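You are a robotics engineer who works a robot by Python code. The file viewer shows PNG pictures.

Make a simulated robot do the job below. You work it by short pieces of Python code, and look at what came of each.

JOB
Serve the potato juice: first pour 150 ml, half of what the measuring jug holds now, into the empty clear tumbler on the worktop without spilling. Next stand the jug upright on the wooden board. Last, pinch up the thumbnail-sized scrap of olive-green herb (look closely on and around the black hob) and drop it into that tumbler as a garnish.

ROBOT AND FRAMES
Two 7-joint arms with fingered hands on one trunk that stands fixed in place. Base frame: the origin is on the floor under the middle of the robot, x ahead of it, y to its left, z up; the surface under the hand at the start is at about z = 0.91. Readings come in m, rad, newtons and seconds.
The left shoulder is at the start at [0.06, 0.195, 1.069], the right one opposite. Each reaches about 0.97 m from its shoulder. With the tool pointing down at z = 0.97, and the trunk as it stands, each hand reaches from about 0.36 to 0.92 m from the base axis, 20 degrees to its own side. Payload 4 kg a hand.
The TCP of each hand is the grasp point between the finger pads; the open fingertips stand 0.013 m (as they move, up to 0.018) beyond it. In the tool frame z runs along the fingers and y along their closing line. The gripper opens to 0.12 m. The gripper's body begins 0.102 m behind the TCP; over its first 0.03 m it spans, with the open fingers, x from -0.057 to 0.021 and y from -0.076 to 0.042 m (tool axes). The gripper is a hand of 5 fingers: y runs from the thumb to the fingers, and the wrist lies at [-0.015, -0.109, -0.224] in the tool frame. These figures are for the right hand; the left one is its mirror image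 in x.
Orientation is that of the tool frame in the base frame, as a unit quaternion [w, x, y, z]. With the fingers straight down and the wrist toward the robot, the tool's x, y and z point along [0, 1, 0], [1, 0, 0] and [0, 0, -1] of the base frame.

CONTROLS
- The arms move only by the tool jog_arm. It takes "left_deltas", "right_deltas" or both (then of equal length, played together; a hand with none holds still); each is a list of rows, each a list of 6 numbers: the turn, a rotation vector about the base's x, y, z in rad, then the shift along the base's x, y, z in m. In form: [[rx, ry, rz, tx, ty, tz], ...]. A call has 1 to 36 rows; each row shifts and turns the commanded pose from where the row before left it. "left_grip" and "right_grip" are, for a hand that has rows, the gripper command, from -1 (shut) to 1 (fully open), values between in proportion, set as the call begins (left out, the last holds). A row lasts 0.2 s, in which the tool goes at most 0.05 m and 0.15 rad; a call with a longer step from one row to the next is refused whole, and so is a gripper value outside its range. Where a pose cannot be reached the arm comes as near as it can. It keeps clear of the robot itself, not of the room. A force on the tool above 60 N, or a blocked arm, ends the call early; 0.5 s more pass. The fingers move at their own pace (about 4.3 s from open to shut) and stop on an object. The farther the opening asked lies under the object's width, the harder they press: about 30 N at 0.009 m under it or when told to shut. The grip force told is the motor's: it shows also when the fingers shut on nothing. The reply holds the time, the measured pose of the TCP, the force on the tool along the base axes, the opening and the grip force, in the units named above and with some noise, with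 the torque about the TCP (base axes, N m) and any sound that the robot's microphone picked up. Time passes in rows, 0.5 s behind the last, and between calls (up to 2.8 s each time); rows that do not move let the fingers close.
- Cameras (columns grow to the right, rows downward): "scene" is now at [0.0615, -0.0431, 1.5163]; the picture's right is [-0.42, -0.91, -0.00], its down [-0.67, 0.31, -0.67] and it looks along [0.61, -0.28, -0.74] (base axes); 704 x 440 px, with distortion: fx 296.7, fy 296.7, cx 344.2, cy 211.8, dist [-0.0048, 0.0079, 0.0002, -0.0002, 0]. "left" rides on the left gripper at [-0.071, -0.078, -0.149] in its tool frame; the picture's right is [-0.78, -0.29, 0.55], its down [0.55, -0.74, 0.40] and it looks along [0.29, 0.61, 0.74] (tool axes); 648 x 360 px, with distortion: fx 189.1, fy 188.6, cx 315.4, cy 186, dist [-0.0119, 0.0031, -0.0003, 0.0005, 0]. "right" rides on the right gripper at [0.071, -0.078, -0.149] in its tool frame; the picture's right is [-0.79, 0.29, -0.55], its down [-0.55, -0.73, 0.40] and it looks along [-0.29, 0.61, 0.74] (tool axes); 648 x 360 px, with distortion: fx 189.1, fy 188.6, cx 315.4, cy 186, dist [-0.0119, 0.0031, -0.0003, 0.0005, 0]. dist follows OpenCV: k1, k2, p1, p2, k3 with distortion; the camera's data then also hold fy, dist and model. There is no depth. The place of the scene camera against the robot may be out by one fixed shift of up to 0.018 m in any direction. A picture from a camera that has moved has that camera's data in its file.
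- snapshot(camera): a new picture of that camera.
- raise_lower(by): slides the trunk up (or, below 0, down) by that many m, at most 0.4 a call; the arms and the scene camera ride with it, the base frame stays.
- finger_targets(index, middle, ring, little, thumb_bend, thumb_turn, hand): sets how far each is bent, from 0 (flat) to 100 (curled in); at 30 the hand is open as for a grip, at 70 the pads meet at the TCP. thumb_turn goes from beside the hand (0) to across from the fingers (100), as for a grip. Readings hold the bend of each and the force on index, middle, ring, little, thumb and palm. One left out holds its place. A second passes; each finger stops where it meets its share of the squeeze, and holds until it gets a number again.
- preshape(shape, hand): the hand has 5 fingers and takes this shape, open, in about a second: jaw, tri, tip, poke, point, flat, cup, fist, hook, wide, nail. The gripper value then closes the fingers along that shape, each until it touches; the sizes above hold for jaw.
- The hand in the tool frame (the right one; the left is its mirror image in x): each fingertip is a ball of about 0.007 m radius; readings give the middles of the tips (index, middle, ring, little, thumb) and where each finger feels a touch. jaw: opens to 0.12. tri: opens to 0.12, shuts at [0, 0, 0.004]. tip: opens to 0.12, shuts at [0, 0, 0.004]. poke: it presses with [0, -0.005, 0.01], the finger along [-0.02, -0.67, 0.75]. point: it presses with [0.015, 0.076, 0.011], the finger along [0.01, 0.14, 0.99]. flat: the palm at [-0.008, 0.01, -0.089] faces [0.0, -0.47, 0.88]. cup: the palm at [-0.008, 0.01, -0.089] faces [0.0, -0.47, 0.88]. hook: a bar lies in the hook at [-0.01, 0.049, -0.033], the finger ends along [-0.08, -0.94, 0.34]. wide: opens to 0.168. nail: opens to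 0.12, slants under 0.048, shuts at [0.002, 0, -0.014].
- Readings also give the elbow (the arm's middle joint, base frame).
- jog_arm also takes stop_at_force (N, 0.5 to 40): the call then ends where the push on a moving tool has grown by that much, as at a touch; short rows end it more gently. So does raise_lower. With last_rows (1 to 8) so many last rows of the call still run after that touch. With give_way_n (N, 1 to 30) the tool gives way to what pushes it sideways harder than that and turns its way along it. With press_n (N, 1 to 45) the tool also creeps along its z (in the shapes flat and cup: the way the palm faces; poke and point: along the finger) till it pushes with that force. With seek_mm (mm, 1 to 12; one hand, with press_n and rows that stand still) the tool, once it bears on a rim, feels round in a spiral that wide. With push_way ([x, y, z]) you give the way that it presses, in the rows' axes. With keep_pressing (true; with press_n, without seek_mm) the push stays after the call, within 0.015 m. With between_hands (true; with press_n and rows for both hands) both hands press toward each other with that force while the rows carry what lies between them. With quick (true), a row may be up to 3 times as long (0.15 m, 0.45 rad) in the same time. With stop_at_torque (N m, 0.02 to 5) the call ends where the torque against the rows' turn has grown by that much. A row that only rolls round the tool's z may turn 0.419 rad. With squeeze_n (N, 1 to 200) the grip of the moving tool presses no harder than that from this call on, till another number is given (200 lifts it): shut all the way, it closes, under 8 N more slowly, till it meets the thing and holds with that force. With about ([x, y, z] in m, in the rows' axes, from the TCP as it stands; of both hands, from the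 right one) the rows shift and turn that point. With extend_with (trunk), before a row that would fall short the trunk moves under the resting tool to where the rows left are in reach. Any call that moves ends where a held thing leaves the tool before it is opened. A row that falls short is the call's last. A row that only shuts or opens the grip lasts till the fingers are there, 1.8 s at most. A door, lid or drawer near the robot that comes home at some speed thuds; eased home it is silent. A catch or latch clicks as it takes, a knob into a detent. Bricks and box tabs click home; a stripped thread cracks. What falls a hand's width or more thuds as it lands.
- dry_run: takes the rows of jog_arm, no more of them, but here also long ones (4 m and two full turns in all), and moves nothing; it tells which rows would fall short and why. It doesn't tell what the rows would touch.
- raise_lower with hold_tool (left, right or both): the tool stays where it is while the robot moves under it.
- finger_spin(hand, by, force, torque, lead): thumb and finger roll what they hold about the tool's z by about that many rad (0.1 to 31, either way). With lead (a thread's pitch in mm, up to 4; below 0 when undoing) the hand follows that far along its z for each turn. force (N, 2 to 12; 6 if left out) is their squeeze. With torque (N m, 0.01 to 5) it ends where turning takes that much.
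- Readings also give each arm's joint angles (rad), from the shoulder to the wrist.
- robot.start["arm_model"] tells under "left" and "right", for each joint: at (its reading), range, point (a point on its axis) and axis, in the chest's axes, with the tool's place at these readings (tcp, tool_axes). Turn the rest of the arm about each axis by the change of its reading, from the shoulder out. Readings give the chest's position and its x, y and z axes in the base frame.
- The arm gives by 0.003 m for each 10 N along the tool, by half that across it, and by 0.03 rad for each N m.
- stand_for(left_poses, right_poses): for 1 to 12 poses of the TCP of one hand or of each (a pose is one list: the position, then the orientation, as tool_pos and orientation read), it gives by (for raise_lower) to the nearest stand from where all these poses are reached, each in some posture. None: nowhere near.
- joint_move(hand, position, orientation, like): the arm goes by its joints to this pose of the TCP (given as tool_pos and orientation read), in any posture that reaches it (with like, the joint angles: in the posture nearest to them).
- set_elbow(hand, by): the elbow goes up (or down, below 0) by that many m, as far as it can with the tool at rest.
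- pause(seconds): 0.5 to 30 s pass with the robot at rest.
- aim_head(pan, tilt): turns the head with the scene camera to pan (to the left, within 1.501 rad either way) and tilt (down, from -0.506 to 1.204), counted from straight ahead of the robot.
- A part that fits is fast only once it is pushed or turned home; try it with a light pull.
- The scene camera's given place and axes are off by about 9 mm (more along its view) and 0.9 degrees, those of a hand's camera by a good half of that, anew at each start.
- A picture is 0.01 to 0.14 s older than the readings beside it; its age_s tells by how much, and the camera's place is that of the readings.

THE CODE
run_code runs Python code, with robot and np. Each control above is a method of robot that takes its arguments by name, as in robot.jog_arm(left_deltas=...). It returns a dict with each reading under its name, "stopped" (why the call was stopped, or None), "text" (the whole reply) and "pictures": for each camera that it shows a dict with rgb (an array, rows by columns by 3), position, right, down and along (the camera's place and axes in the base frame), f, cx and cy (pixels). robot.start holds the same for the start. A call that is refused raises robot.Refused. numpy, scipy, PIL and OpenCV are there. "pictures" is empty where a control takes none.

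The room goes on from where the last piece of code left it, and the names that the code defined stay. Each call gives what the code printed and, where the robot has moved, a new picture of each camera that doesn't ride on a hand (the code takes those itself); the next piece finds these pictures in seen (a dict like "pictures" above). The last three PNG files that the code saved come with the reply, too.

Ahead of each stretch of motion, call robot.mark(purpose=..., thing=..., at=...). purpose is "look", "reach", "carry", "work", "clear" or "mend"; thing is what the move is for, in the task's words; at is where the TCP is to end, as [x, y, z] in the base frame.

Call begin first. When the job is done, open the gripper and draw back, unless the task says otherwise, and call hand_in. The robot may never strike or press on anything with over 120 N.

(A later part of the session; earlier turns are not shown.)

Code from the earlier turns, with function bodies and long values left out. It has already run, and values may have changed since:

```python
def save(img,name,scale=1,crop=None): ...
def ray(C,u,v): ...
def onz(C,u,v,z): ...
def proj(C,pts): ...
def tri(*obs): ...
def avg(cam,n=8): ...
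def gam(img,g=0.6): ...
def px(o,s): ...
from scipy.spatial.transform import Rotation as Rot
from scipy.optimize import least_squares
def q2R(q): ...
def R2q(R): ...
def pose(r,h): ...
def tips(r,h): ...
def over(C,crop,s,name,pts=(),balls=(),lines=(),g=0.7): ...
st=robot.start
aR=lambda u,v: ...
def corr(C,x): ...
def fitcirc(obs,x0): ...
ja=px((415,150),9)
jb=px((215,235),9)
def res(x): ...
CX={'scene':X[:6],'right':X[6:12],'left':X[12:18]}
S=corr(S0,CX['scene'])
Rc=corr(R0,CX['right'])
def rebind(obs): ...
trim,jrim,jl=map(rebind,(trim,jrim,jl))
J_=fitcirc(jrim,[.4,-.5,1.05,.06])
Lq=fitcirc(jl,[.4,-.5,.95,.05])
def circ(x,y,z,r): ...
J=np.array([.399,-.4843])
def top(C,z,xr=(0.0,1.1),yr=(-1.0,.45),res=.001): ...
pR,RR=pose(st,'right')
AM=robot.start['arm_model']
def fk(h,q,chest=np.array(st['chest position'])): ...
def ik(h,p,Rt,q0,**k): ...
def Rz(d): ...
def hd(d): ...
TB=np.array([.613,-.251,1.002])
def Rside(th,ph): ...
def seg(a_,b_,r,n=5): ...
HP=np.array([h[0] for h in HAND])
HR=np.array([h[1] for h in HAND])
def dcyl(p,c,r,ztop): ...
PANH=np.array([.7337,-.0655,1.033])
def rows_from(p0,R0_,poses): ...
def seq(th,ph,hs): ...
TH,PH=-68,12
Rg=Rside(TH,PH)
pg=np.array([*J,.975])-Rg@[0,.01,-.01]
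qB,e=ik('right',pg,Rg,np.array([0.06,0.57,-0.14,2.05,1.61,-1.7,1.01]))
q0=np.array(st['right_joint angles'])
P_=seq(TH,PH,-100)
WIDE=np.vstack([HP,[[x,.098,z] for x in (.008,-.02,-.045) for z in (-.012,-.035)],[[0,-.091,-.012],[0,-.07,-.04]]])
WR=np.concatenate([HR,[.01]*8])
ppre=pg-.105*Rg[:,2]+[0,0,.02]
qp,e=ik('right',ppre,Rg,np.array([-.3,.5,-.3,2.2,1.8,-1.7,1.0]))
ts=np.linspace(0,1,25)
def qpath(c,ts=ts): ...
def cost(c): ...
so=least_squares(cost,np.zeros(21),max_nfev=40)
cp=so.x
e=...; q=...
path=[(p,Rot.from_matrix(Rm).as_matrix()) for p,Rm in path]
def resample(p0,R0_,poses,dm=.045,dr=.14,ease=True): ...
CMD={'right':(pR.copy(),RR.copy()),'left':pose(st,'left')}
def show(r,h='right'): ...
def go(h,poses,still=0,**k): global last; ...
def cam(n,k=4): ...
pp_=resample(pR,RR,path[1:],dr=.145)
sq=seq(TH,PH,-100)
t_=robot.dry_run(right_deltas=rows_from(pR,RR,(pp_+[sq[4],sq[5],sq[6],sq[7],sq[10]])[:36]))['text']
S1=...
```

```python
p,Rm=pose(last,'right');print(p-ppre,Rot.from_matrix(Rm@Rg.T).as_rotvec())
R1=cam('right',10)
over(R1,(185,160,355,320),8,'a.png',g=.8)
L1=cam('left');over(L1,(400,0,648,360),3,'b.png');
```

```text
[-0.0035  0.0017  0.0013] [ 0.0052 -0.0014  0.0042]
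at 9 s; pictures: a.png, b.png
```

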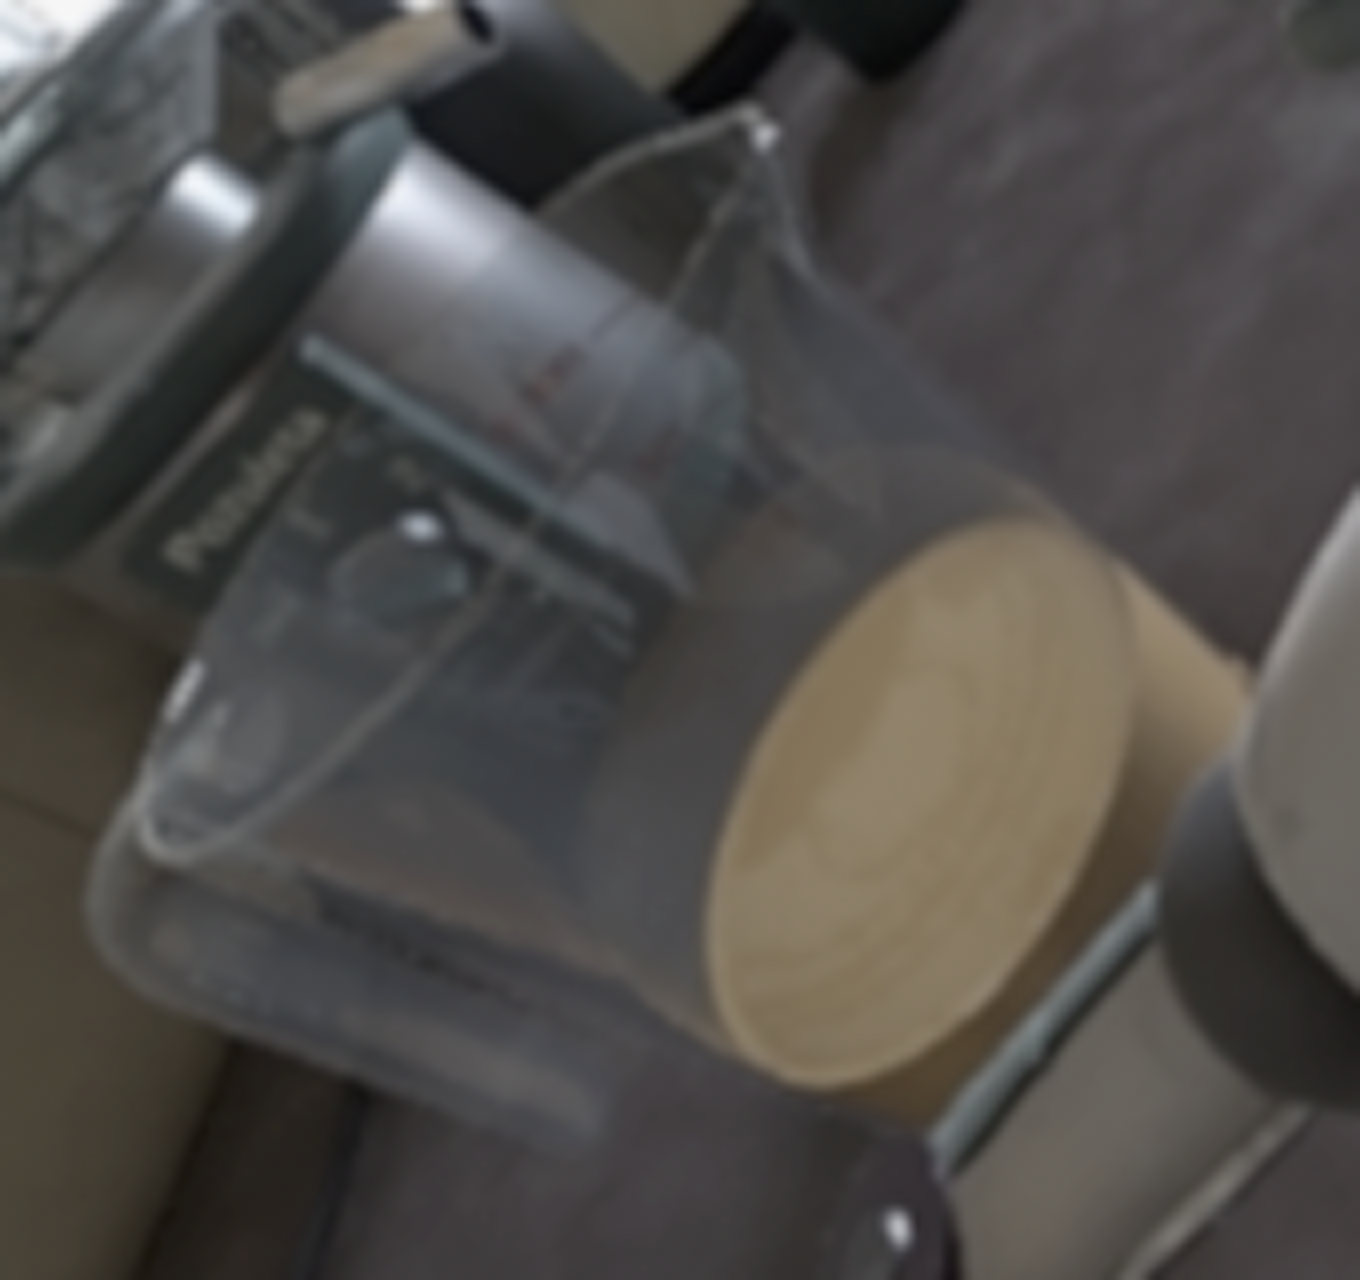

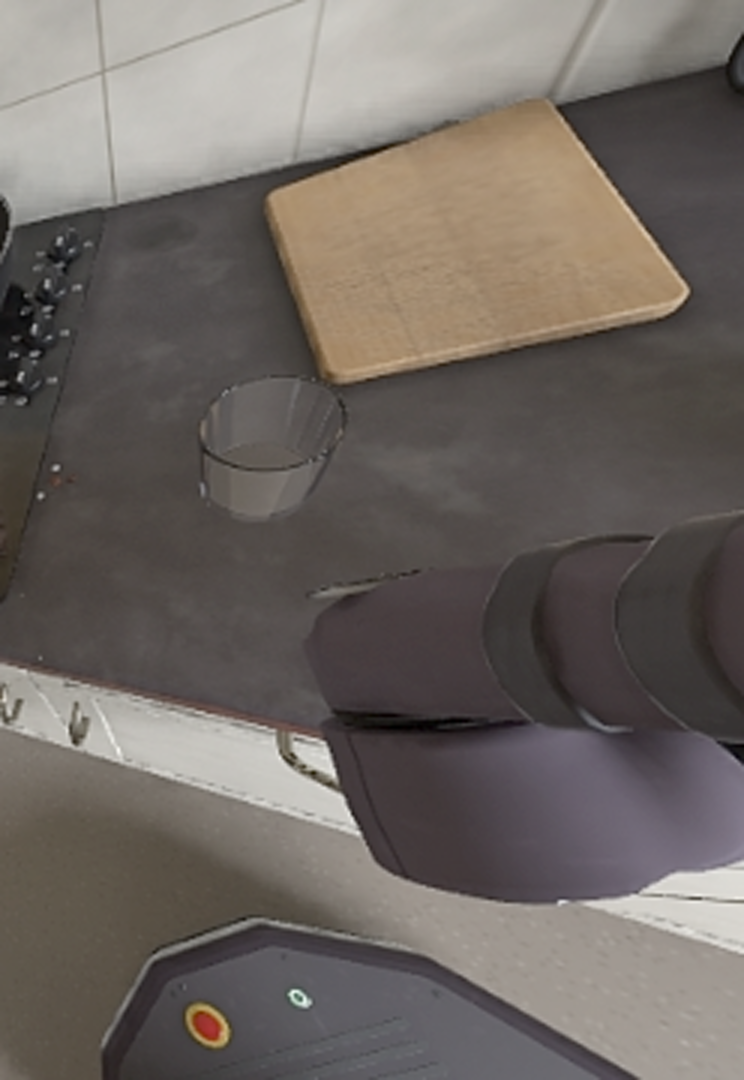

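```python
jc=px((185,160),8)
def fitcirc2(obs,x0):
    def f(x):
        out=[]
        for C,uv in obs:
            t=np.linspace(0,2*np.pi,721);U=proj(C,np.stack([x[0]+x[3]*np.cos(t),x[1]+x[3]*np.sin(t),x[2]+0*t],1))
            i=np.argmin(np.linalg.norm(U[:-1]-uv,axis=1));d=U[i+1]-U[i];d/=np.linalg.norm(d);w=np.array(uv)-U[i];out.append(d[0]*w[1]-d[1]*w[0])
        return np.array(out)
    s=least_squares(f,x0,x_scale=.01,diff_step=1e-4);return s.x,np.abs(s.fun).max()
jr2=jrim+[(R1,jc(*p)) for p in [(143,810),(175,857),(260,822),(370,725),(470,615),(570,470),(540,212),(185,690),(610,165)]]
jl2=jl+[(R1,jc(*p)) for p in [(706,930),(735,1045),(820,1085),(950,1025),(1070,870),(1133,670),(1100,555),(1010,518),(880,570),(765,720)]]
J2=fitcirc2(jr2,J_[0]);L2=fitcirc2(jl2,Lq[0]);print(J2,L2)
J=(J2[0][:2]+L2[0][:2])/2
for n,(p,e) in [('spout',tri((R1,*jc(765,120)),(Rc,*jb(235,735)))),('spout3',tri((R1,*jc(765,120)),(Rc,*jb(235,735)),(S,*ja(520,572)))),('hand',tri((R1,*jc(100,940)),(Rc,*jb(790,185))))]:
    d=p[:2]-J;print(n,p,np.round(e,4),np.linalg.norm(d),np.degrees(np.arctan2(d[1],d[0])))
def onplane(C,uv,p0,n):
    o,d=ray(C,*uv);return o+d*((p0-o)@n)/(d@n)
for uv in [(765,120),(800,245),(900,345),(1040,480),(100,940),(580,1130)]:
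    p=onplane(R1,jc(*uv),np.array([*J,1]),hd(62));print(uv,(p[:2]-J)@hd(152)[:2],p[2])
def vol(tl,rl=.071,r0=.0475,r1=.058,H=.141,dl=0):
    zs=(np.arange(300)+.5)/300*H;r=r0+(r1-r0)*zs/H
    x=np.clip((rl-(H-dl-zs)/np.tan(np.radians(tl)))/r,-1,1)
    return (r*r*(np.arccos(x)-x*np.sqrt(1-x*x))).sum()*H/300*1e6
for tl in range(50,76,2):print(tl,round(vol(tl)),round(vol(tl,dl=.005)),round(vol(tl,rl=.058)))
```

```text
(array([ 0.3973, -0.4833,  1.0562,  0.0587]), np.float64(1.1601594403977713)) (array([ 0.3983, -0.4838,  0.9562,  0.0508]), np.float64(0.8902364627488164))
spout [ 0.3345 -0.4526  1.0551] [0.0003 0.0003] 0.07048715400105111 153.97728601947892
spout3 [ 0.3352 -0.4507  1.0548] [0.001  0.0021 0.0027] 0.07077757341315367 152.27991173058743
hand [ 0.4821 -0.5304  1.038 ] [0.0039 0.0039] 0.096470716930723 -29.066196842585285
(765, 120) 0.07131313969439668 1.055851057936062
(800, 245) 0.060593256757540286 1.0389597572707159
(900, 345) 0.05840035677079664 1.016052841014898
(1040, 480) 0.055602910151953976 0.9808352341995757
(100, 940) -0.10018051690899034 1.0385190427033415
(580, 1130) -0.09714159062213136 0.9451332090400313
50 459 417 594
52 411 372 552
54 364 327 508
56 318 285 463
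58 274 244 418
60 233 207 373
62 195 172 331
64 159 139 290
66 126 110 251
68 97 83 214
70 70 59 179
72 47 39 146
74 28 23 115
at 9 s; pictures: none, as the robot has not moved
```

```python
pg=np.array([*J,.976])-Rg@[0,.007,-.009];print(pg)
robot.mark(purpose='reach',thing='measuring jug',at=[float(v) for v in pg])
ps=resample(*CMD['right'],[(pg-.05*Rg[:,2]+[0,0,.002],Rg),(pg,Rg)],dm=.018)
print(len(ps),robot.dry_run(right_deltas=rows_from(*CMD['right'],ps))['text'])
r=go('right',ps,still=6);show(r)
R2=cam('right');over(R2,(0,0,648,360),2.4,'a.png',balls=tips(r,'right'),lines=[circ(*J2[0]),circ(*L2[0]),circ(*J,.911,.049)])
p,Rm=pose(r,'right');print(p-pg,Rm.T@(np.array([*J,.976])-p))
```

```text
[ 0.4076 -0.4891  0.9741]
8 every row is in reach
right fingertips at the last pose, as now bent (base frame): [[0.318, -0.513, 0.983], [0.317, -0.51, 0.967], [0.312, -0.502, 0.951], [0.305, -0.481, 0.937], [0.485, -0.44, 0.978]]
stopped: None t 11.8
  right_tool_pos [0.4054, -0.4871, 0.974]
  right_orientation [0.349, 0.645, -0.435, 0.521]
  right_force [-0.6, -0.4, 0.0]
  right_mean force [-0.05, 0.01, 0.26]
  right_wrist_torque [0.01, 0.03, 0.02]
  right_width 0.1675
  right_grip_force 0.0
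  right_shape wide
  right_bend [17.0, 19.0, 16.0, 4.0, 0.0, 97.0]
  right_finger forces [0.0, 0.1, 0.0, 0.1, 0.0, 0.0]
  right_fingertips [[0.0054, 0.0914, -0.0115], [-0.0112, 0.0911, -0.0121], [-0.0277, 0.0918, -0.0177], [-0.0459, 0.0912, -0.0361], [-0.0007, -0.0904, -0.0161]]
  right_joint angles [0.091, 0.555, -0.099, 2.075, 1.597, -1.716, 1.018]
  right_elbow [0.2784, -0.3113, 1.3246]
  right joints allow a turn about the tool's z of [2.094, -2.269]
  trunk travel left (down, up) [-0.491, 0.099]
  chest position [0.0019, -0.0002, 1.0688]
[-0.0022  0.002  -0.0001] [ 0.0007  0.0057 -0.0064]
at 12 s; pictures: scene, a.png
```

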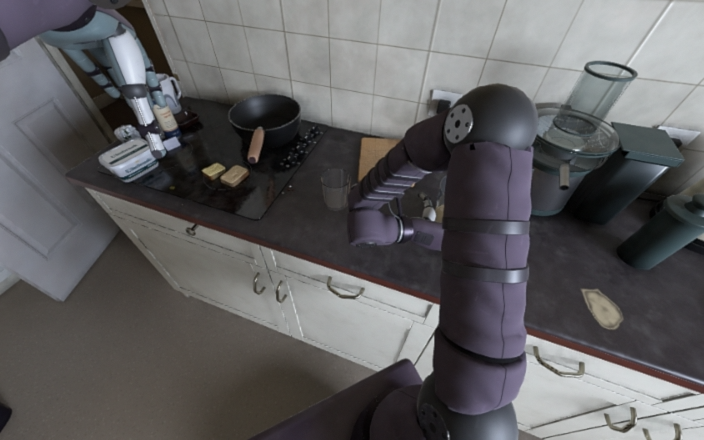

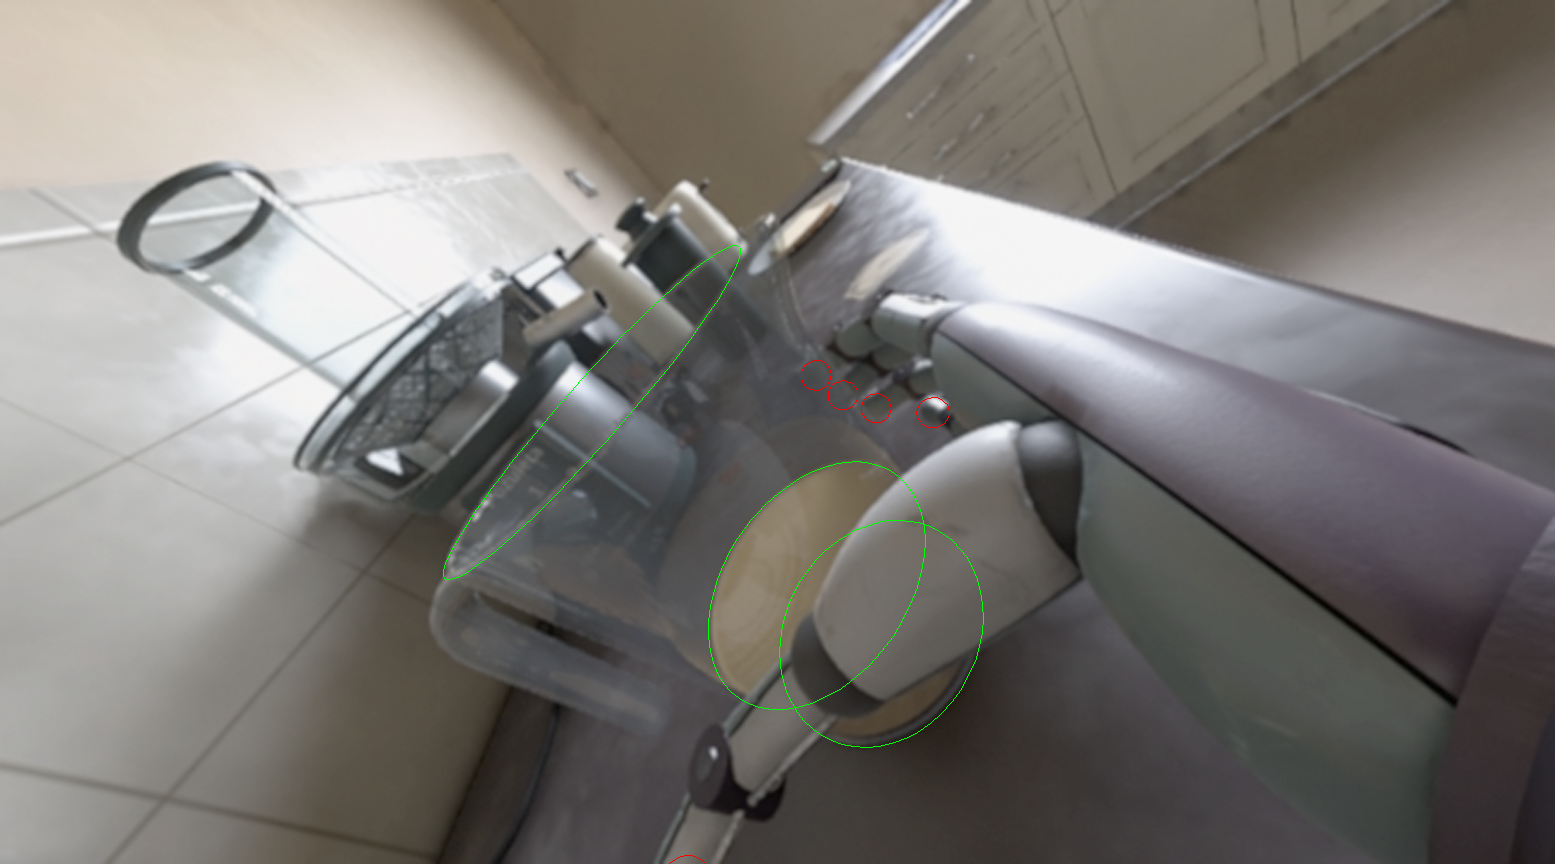

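```python
pg2=pg+.004*hd(TH)
r=go('right',[(pg+.002*hd(TH),Rg),(pg2,Rg)],still=14,right_grip=-1,squeeze_n=24);show(r)
R3=cam('right');over(R3,(0,0,648,360),2.4,'a.png',balls=tips(r,'right'),lines=[circ(*J2[0]),circ(*L2[0]),circ(*J,.911,.049)])
p,Rm=pose(r,'right');print(p-pg,Rm.T@(np.array([*J,.976])-p))
```

```text
stopped: None t 15.1
  right_tool_pos [0.4083, -0.4899, 0.9735]
  right_orientation [0.353, 0.646, -0.433, 0.52]
  right_force [0.1, 1.6, -0.2]
  right_mean force [0.15, 0.33, 0.1]
  right_wrist_torque [-0.11, 0.09, -0.02]
  right_width 0.1064
  right_grip_force 24.1
  right_shape wide
  right_bend [33.0, 34.0, 34.0, 35.0, 35.0, 97.0]
  right_finger forces [12.5, 11.7, 4.0, 1.3, 30.2, 0.1]
  right_fingertips [[0.0058, 0.0631, 0.0049], [-0.0108, 0.0619, 0.0049], [-0.0277, 0.0619, 0.0001], [-0.0429, 0.0624, -0.0144], [0.0007, -0.0588, 0.0038]]
  right_touch [[0.0059, 0.0587, 0.0043], [-0.0111, 0.0568, 0.0036], [-0.0268, 0.0571, 0.0006], [-0.0429, 0.0491, -0.0302], [0.0022, -0.0476, -0.0246]]
  right_joint angles [0.093, 0.559, -0.105, 2.066, 1.59, -1.716, 1.005]
  right_elbow [0.2768, -0.3144, 1.3213]
  right joints allow a turn about the tool's z of [2.094, -2.269]
  trunk travel left (down, up) [-0.491, 0.099]
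  chest position [0.0019, -0.0001, 1.0688]
[ 0.0007 -0.0008 -0.0006] [ 0.0003  0.0074 -0.0101]
at 15 s; pictures: scene, a.png
```

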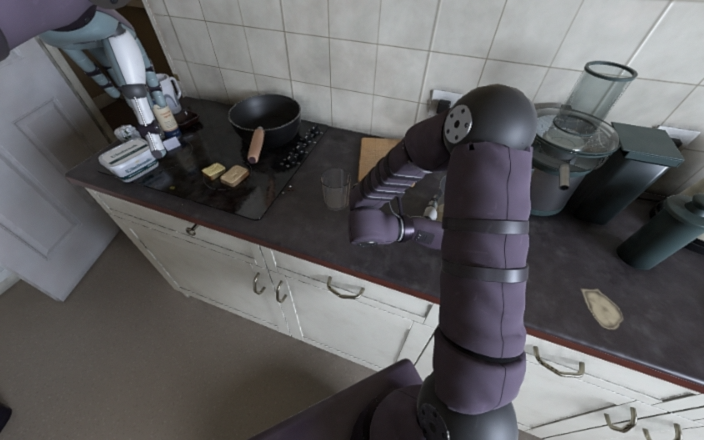

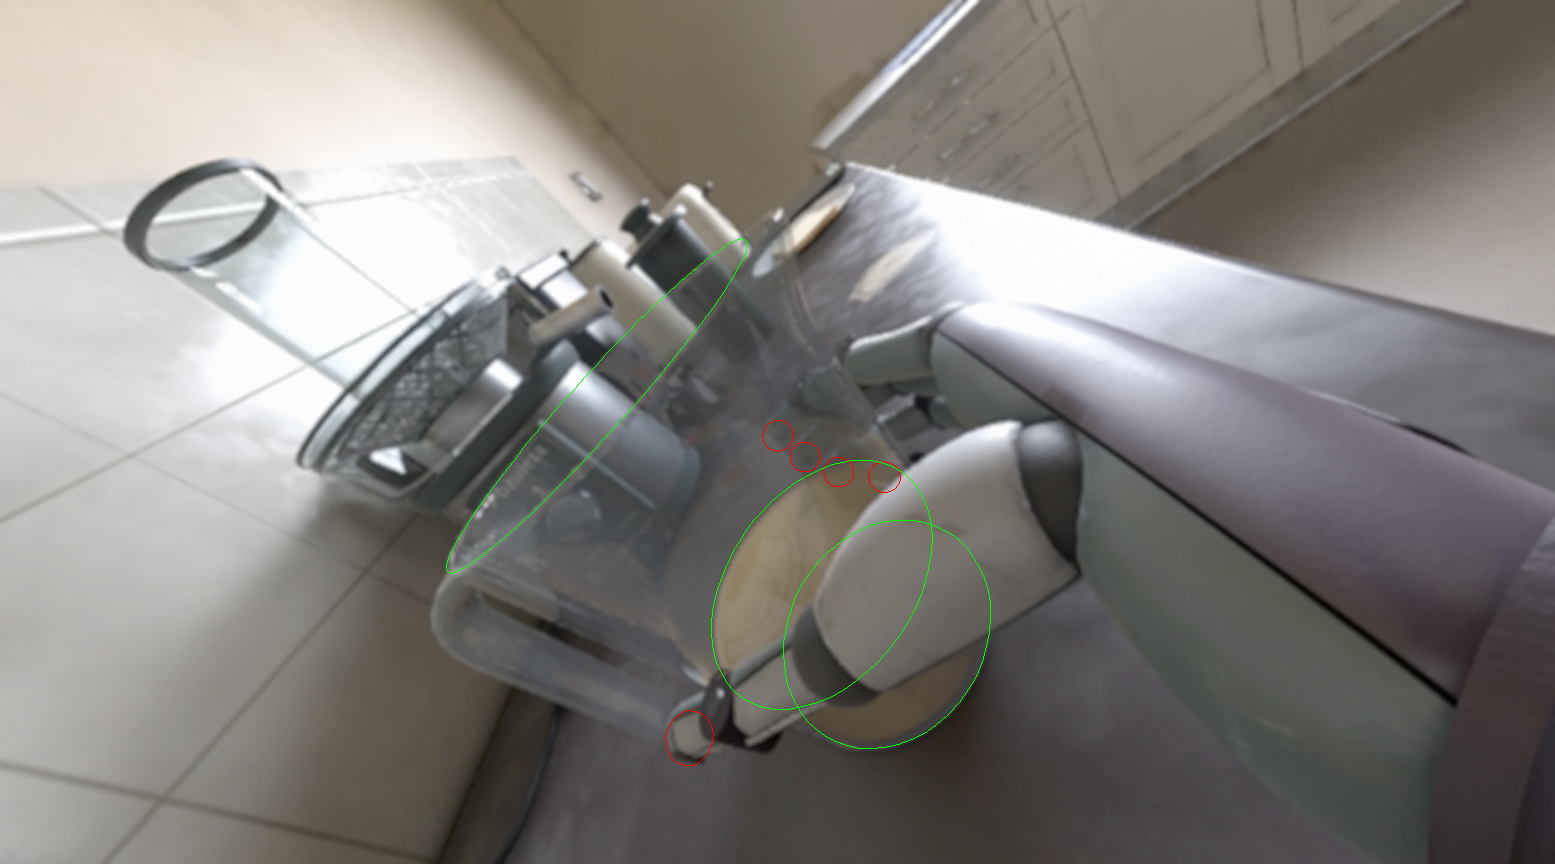

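```python
pG,RG=pose(r,'right')
lip_t=RG.T@(np.array([*J,1.0555])+.071*hd(152.5)-pG);s_t=RG.T@hd(152.5);u_t=RG.T@[0,0,1.];base_t=RG.T@(np.array([*J,.911])-pG)
print(lip_t,s_t,u_t)
JL=[(c_-pG)@RG for c_ in (circ(*J2[0]),circ(*L2[0]),circ(*J,.911,.049))]
def juglines(r):
    p,Rm=pose(r,'right');return [c_@Rm.T+p for c_ in JL]
robot.mark(purpose='carry',thing='measuring jug',at=[.63,-.13,1.06])
r=go('right',resample(*CMD['right'],[(pg2+[0.004,0.003,.05],Rg)],dm=.014),still=6);show(r)
R4=cam('right');over(R4,(150,60,450,340),4,'a.png',lines=juglines(r),pts=[pose(r,'right')[0]+pose(r,'right')[1]@lip_t])
```

```text
[ 0.0665  0.0539 -0.0796] [-0.1634  0.6485 -0.7434] [ 0.9777  0.0058 -0.2098]
stopped: None t 17.6
  right_tool_pos [0.412, -0.4905, 1.0253]
  right_orientation [0.351, 0.646, -0.434, 0.521]
  right_force [0.1, -0.2, -4.4]
  right_mean force [-0.06, 0.03, -4.6]
  right_wrist_torque [0.0, -0.06, -0.02]
  right_width 0.1073
  right_grip_force 24.4
  right_shape wide
  right_bend [33.0, 34.0, 34.0, 35.0, 35.0, 98.0]
  right_finger forces [12.3, 12.2, 4.0, 2.2, 29.7, 0.0]
  right_fingertips [[0.0053, 0.062, 0.0053], [-0.0118, 0.061, 0.0043], [-0.028, 0.0609, 0.0007], [-0.0429, 0.0624, -0.0144], [-0.0007, -0.0596, 0.0042]]
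  right_touch [[0.0043, 0.0577, 0.0039], [-0.0118, 0.0574, 0.0045], [-0.0286, 0.0572, -0.0002], [-0.0435, 0.0486, -0.0306], [0.002, -0.0477, -0.0243]]
  right_joint angles [0.052, 0.426, -0.096, 2.073, 1.597, -1.754, 0.88]
  right_elbow [0.2408, -0.3094, 1.3529]
  right joints allow a turn about the tool's z of [2.443, -2.094]
  trunk travel left (down, up) [-0.491, 0.099]
  chest position [0.002, -0.0005, 1.0688]
at 18 s; pictures: scene, a.png
```

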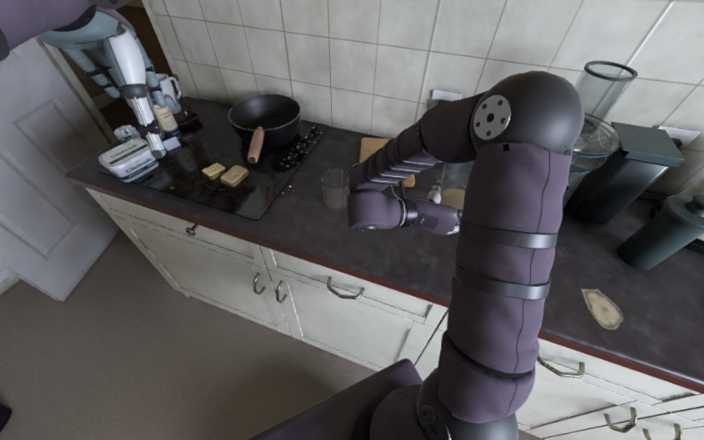

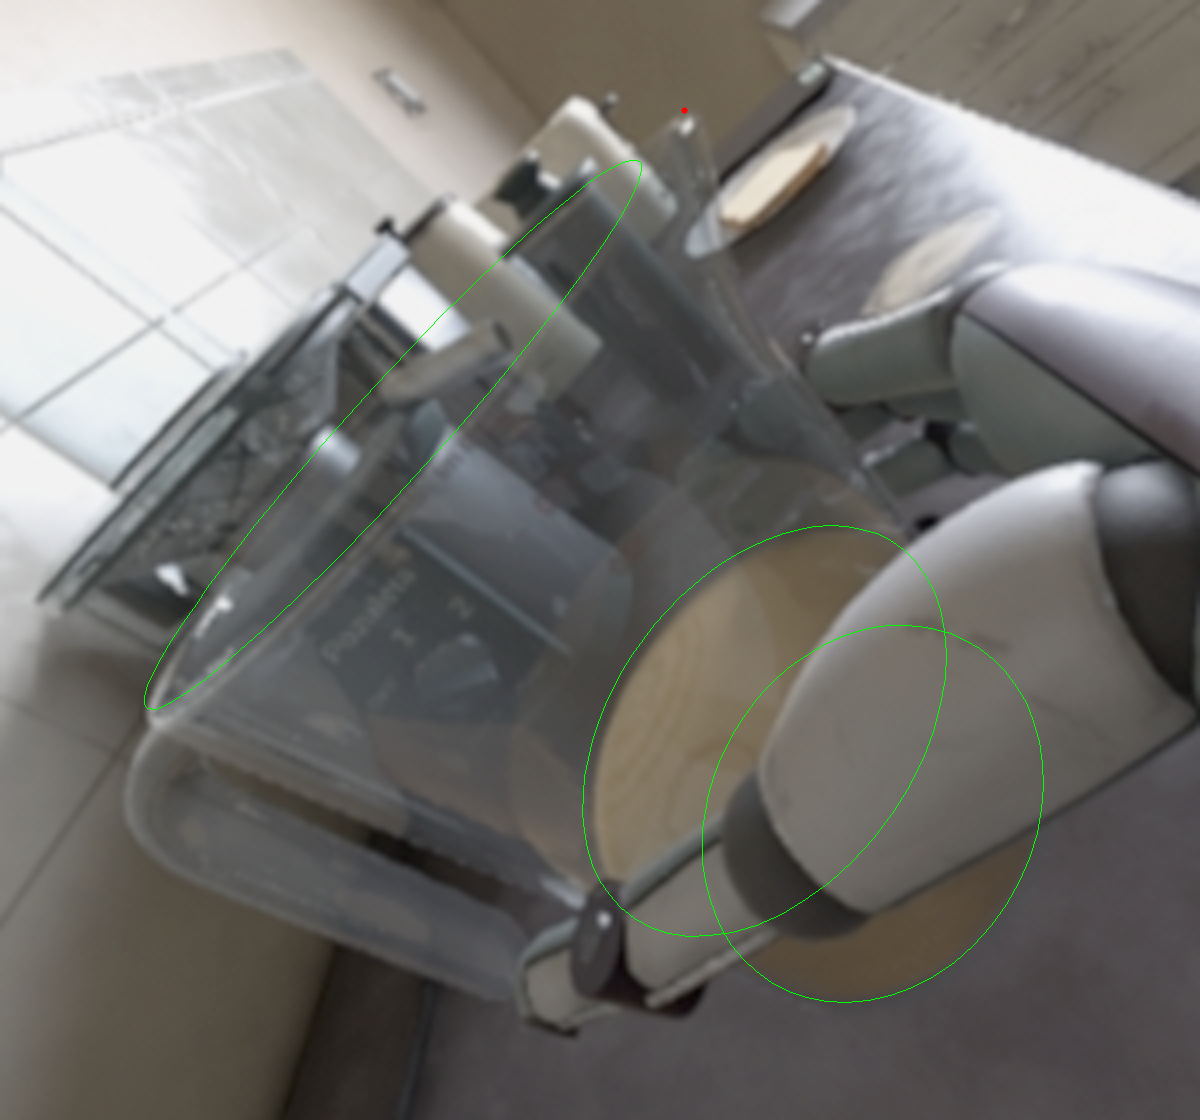

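```python
from scipy.interpolate import PchipInterpolator as PC
HS=-98
jugpts=np.vstack([circ(*J,z,.05+.01*(z-.91)/.145) for z in np.linspace(.911,1.056,15)]+[[np.array([*J,z])+.1*hd(-28) for z in np.linspace(.945,1.05,6)]])
jt=(jugpts-pG)@RG
HP2=np.vstack([HP,[[-.015,-.109,-.224]]]);HR2=np.append(HR,.06)
def Rpour(tl,hs=HS): return Rot.from_rotvec(hd(hs+90)*np.radians(tl)).as_matrix()@Rz(hs-152.5)@RG
def pour_pose(tl,dz,back=.012,off=np.zeros(3)):
    Rp=Rpour(tl);return TB+[0,0,dz]-back*hd(HS)+off-Rp@lip_t,Rp
PANS=np.array([PANH+t*np.array([.13,-.06,-.03]) for t in np.linspace(0,1,8)])
def clear(p,Rm):
    W=HP2@Rm.T+p;JW=jt@Rm.T+p
    return 'hand-tumb %.3f floor %.3f jug-tumb %.3f pan %.3f'%((dcyl(W,TB,.04,1.002)-HR2).min(),(W[:,2]-HR2).min()-.911,dcyl(JW,TB,.04,1.002).min(),min(np.linalg.norm(np.vstack([JW,W])-s,axis=1).min() for s in PANS)-.02)
p45,_=pour_pose(48,.034);p25,_=pour_pose(24,.085)
pc=CMD['right'][0]
kn=np.array([[*pc,152.5,0],[.50,-.465,1.07,177,0],[.59,-.37,1.105,210,0],[.63,-.24,1.11,243,3],[p25[0],p25[1]-.004,1.085,260,22],[*p45,360+HS,48]])
f=PC([0,1,2.1,3.2,4.3,5.2],kn)
car=[(v[:3],Rpour(v[4],v[3])) for v in f(np.linspace(0,5.2,60))[1:]]
car=resample(*CMD['right'],car,dm=.022,dr=.085);print(len(car))
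q=np.array(last['right_joint angles'])
for p,Rm in car+[pour_pose(t,.024) for t in (56,64,72)]:
    q,e=ik('right',p,Rm,q);print(p.round(3),q.round(2),clear(p,Rm))
print(robot.dry_run(right_deltas=rows_from(*CMD['right'],car[::2]+[pour_pose(t,.024) for t in (56,64,72,78)]))['text'])
```

```text
32
[ 0.42  -0.49   1.028] [ 0.05  0.43 -0.09  2.07  1.58 -1.75  0.86] hand-tumb 0.094 floor 0.067 jug-tumb 0.216 pan 0.332
[ 0.434 -0.488  1.036] [ 0.03  0.4  -0.08  2.07  1.53 -1.73  0.82] hand-tumb 0.099 floor 0.075 jug-tumb 0.207 pan 0.333
[ 0.452 -0.484  1.046] [ 0.02  0.38 -0.07  2.08  1.48 -1.7   0.78] hand-tumb 0.106 floor 0.085 jug-tumb 0.194 pan 0.336
[ 0.469 -0.478  1.055] [ 0.    0.35 -0.06  2.1   1.43 -1.66  0.74] hand-tumb 0.114 floor 0.094 jug-tumb 0.182 pan 0.339
[ 0.485 -0.472  1.063] [-0.01  0.32 -0.05  2.11  1.37 -1.62  0.71] hand-tumb 0.121 floor 0.102 jug-tumb 0.169 pan 0.343
[ 0.5   -0.465  1.07 ] [-0.02  0.3  -0.04  2.13  1.32 -1.58  0.68] hand-tumb 0.129 floor 0.109 jug-tumb 0.157 pan 0.348
[ 0.515 -0.456  1.077] [-0.03  0.27 -0.04  2.14  1.28 -1.53  0.65] hand-tumb 0.132 floor 0.116 jug-tumb 0.143 pan 0.352
[ 0.53  -0.445  1.083] [-0.04  0.25 -0.02  2.15  1.23 -1.48  0.63] hand-tumb 0.131 floor 0.122 jug-tumb 0.128 pan 0.355
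[ 0.545 -0.431  1.09 ] [-0.04  0.23 -0.01  2.16  1.19 -1.44  0.61] hand-tumb 0.125 floor 0.128 jug-tumb 0.112 pan 0.341
[ 0.558 -0.416  1.095] [-0.05  0.21 -0.    2.17  1.15 -1.39  0.59] hand-tumb 0.115 floor 0.134 jug-tumb 0.095 pan 0.317
[ 0.571 -0.4    1.1  ] [-0.06  0.2   0.01  2.18  1.11 -1.33  0.57] hand-tumb 0.107 floor 0.139 jug-tumb 0.080 pan 0.293
[ 0.582 -0.384  1.103] [-0.07  0.18  0.02  2.19  1.06 -1.28  0.57] hand-tumb 0.101 floor 0.142 jug-tumb 0.067 pan 0.270
[ 0.591 -0.368  1.105] [-0.07  0.17  0.03  2.21  1.02 -1.23  0.57] hand-tumb 0.096 floor 0.144 jug-tumb 0.055 pan 0.248
[ 0.599 -0.352  1.106] [-0.07  0.16  0.03  2.23  0.96 -1.17  0.58] hand-tumb 0.094 floor 0.145 jug-tumb 0.046 pan 0.226
[ 0.606 -0.335  1.107] [-0.07  0.15  0.04  2.24  0.91 -1.12  0.59] hand-tumb 0.095 floor 0.146 jug-tumb 0.043 pan 0.205
[ 0.613 -0.317  1.108] [-0.08  0.14  0.05  2.25  0.85 -1.06  0.62] hand-tumb 0.096 floor 0.146 jug-tumb 0.044 pan 0.183
[ 0.619 -0.299  1.109] [-0.07  0.14  0.05  2.26  0.79 -1.01  0.65] hand-tumb 0.095 floor 0.147 jug-tumb 0.044 pan 0.162
[ 0.624 -0.279  1.109] [-0.07  0.14  0.06  2.28  0.72 -0.97  0.68] hand-tumb 0.081 floor 0.147 jug-tumb 0.045 pan 0.141
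[ 0.628 -0.259  1.11 ] [-0.07  0.14  0.07  2.29  0.64 -0.93  0.73] hand-tumb 0.069 floor 0.146 jug-tumb 0.044 pan 0.121
[ 0.63  -0.237  1.11 ] [-0.07  0.14  0.08  2.3   0.57 -0.9   0.78] hand-tumb 0.059 floor 0.145 jug-tumb 0.042 pan 0.104
[ 0.63  -0.216  1.109] [-0.07  0.16  0.1   2.32  0.51 -0.89  0.86] hand-tumb 0.052 floor 0.142 jug-tumb 0.039 pan 0.091
[ 0.63  -0.194  1.105] [-0.07  0.18  0.12  2.33  0.43 -0.9   0.95] hand-tumb 0.045 floor 0.136 jug-tumb 0.034 pan 0.082
[ 0.63  -0.173  1.101] [-0.06  0.21  0.14  2.35  0.36 -0.92  1.05] hand-tumb 0.037 floor 0.128 jug-tumb 0.026 pan 0.078
[ 0.63  -0.155  1.096] [-0.05  0.25  0.16  2.36  0.28 -0.96  1.15] hand-tumb 0.027 floor 0.118 jug-tumb 0.022 pan 0.065
[ 0.631 -0.141  1.09 ] [-0.03  0.3   0.18  2.37  0.22 -1.01  1.26] hand-tumb 0.014 floor 0.105 jug-tumb 0.034 pan 0.053
[ 0.631 -0.134  1.083] [-0.01  0.35  0.2   2.38  0.17 -1.07  1.35] hand-tumb 0.002 floor 0.092 jug-tumb 0.041 pan 0.047
[ 0.631 -0.13   1.076] [ 0.01  0.39  0.22  2.38  0.12 -1.13  1.44] hand-tumb -0.001 floor 0.079 jug-tumb 0.043 pan 0.043
[ 0.631 -0.127  1.068] [ 0.04  0.44  0.23  2.38  0.09 -1.19  1.53] hand-tumb 0.008 floor 0.066 jug-tumb 0.041 pan 0.040
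[ 0.631 -0.125  1.06 ] [ 0.06  0.49  0.25  2.38  0.05 -1.25  1.6 ] hand-tumb 0.010 floor 0.053 jug-tumb 0.037 pan 0.038
[ 0.631 -0.124  1.052] [ 0.08  0.55  0.26  2.38  0.02 -1.31  1.67] hand-tumb 0.007 floor 0.038 jug-tumb 0.031 pan 0.038
[ 0.632 -0.124  1.046] [ 0.1   0.59  0.27  2.37  0.   -1.36  1.72] hand-tumb 0.005 floor 0.026 jug-tumb 0.025 pan 0.038
[ 0.632 -0.124  1.043] [ 0.11  0.61  0.28  2.37 -0.01 -1.38  1.75] hand-tumb 0.006 floor 0.020 jug-tumb 0.020 pan 0.037
[ 0.631 -0.126  1.049] [ 0.14  0.63  0.32  2.36 -0.02 -1.43  1.86] hand-tumb 0.010 floor 0.014 jug-tumb 0.018 pan 0.033
[ 0.631 -0.13   1.065] [ 0.16  0.63  0.36  2.36 -0.01 -1.46  1.97] hand-tumb 0.013 floor 0.019 jug-tumb 0.023 pan 0.030
[ 0.63  -0.137  1.08 ] [ 0.18  0.62  0.41  2.36  0.   -1.48  2.08] hand-tumb 0.017 floor 0.025 jug-tumb 0.027 pan 0.035
every row is in reach
right fingertips at the last pose, as now bent (base frame): [[0.676, -0.161, 1.057], [0.676, -0.145, 1.051], [0.673, -0.131, 1.043], [0.663, -0.121, 1.026], [0.586, -0.125, 1.131]]
at 18 s; pictures: scene
```

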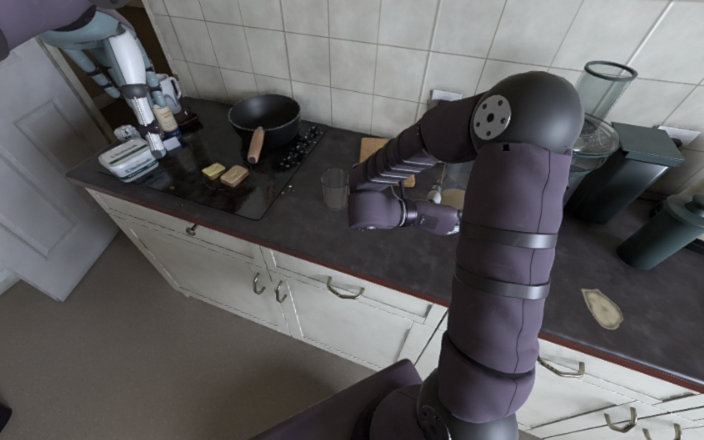

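```python
def spheres(C,W,Rr):
    out=[]
    for p,r_ in zip(W,Rr):
        d=p-C['position'];d/=np.linalg.norm(d);e1=np.cross(d,[0.1,0.2,1]);e1/=np.linalg.norm(e1);e2=np.cross(d,e1)
        t=np.linspace(0,2*np.pi,30)[:,None];out.append(p+r_*(np.cos(t)*e1+np.sin(t)*e2))
    return out
p1=np.array([0.37,-0.3927,1.0161]);Rm1=q2R([0.349,0.646,-0.435,0.522])
over(S1,(295,180,455,290),9,'a.png',lines=spheres(S1,HP2@Rm1.T+p1,HR2)[::2]+spheres(S1,HP2@Rm1.T+p1,HR2)[-3:])
over(S1,(295,180,455,290),9,'b.png')
S4=cam('scene');p,Rm=pose(last,'right')
over(S4,(315,140,475,250),9,'c.png',lines=spheres(S4,HP2@Rm.T+p,HR2)[-3:])
def axis6(q):
    m=AM['right'];Rm=np.eye(3)
    for i in range(5): Rm=Rm@Rot.from_rotvec(np.array(m['axis'][i])*(q[i]-m['at'][i])).as_matrix()
    return Rm@m['axis'][5]
print(axis6(np.array([-0.054,0.482,0.021,2.21,1.805,-1.876,1.096])),axis6(np.array([0.14,0.63,0.32,2.36,-0.02,-1.43,1.86])))
p,Rm=pour_pose(56,.024);print('wrist',p+Rm@[-.015,-.109,-.224])
```

```text
[ 0.8905 -0.3059  0.3368] [-0.1389  0.8524  0.504 ]
wrist [ 0.3951 -0.1747  0.9854]
at 18 s; pictures: a.png, b.png, c.png
```

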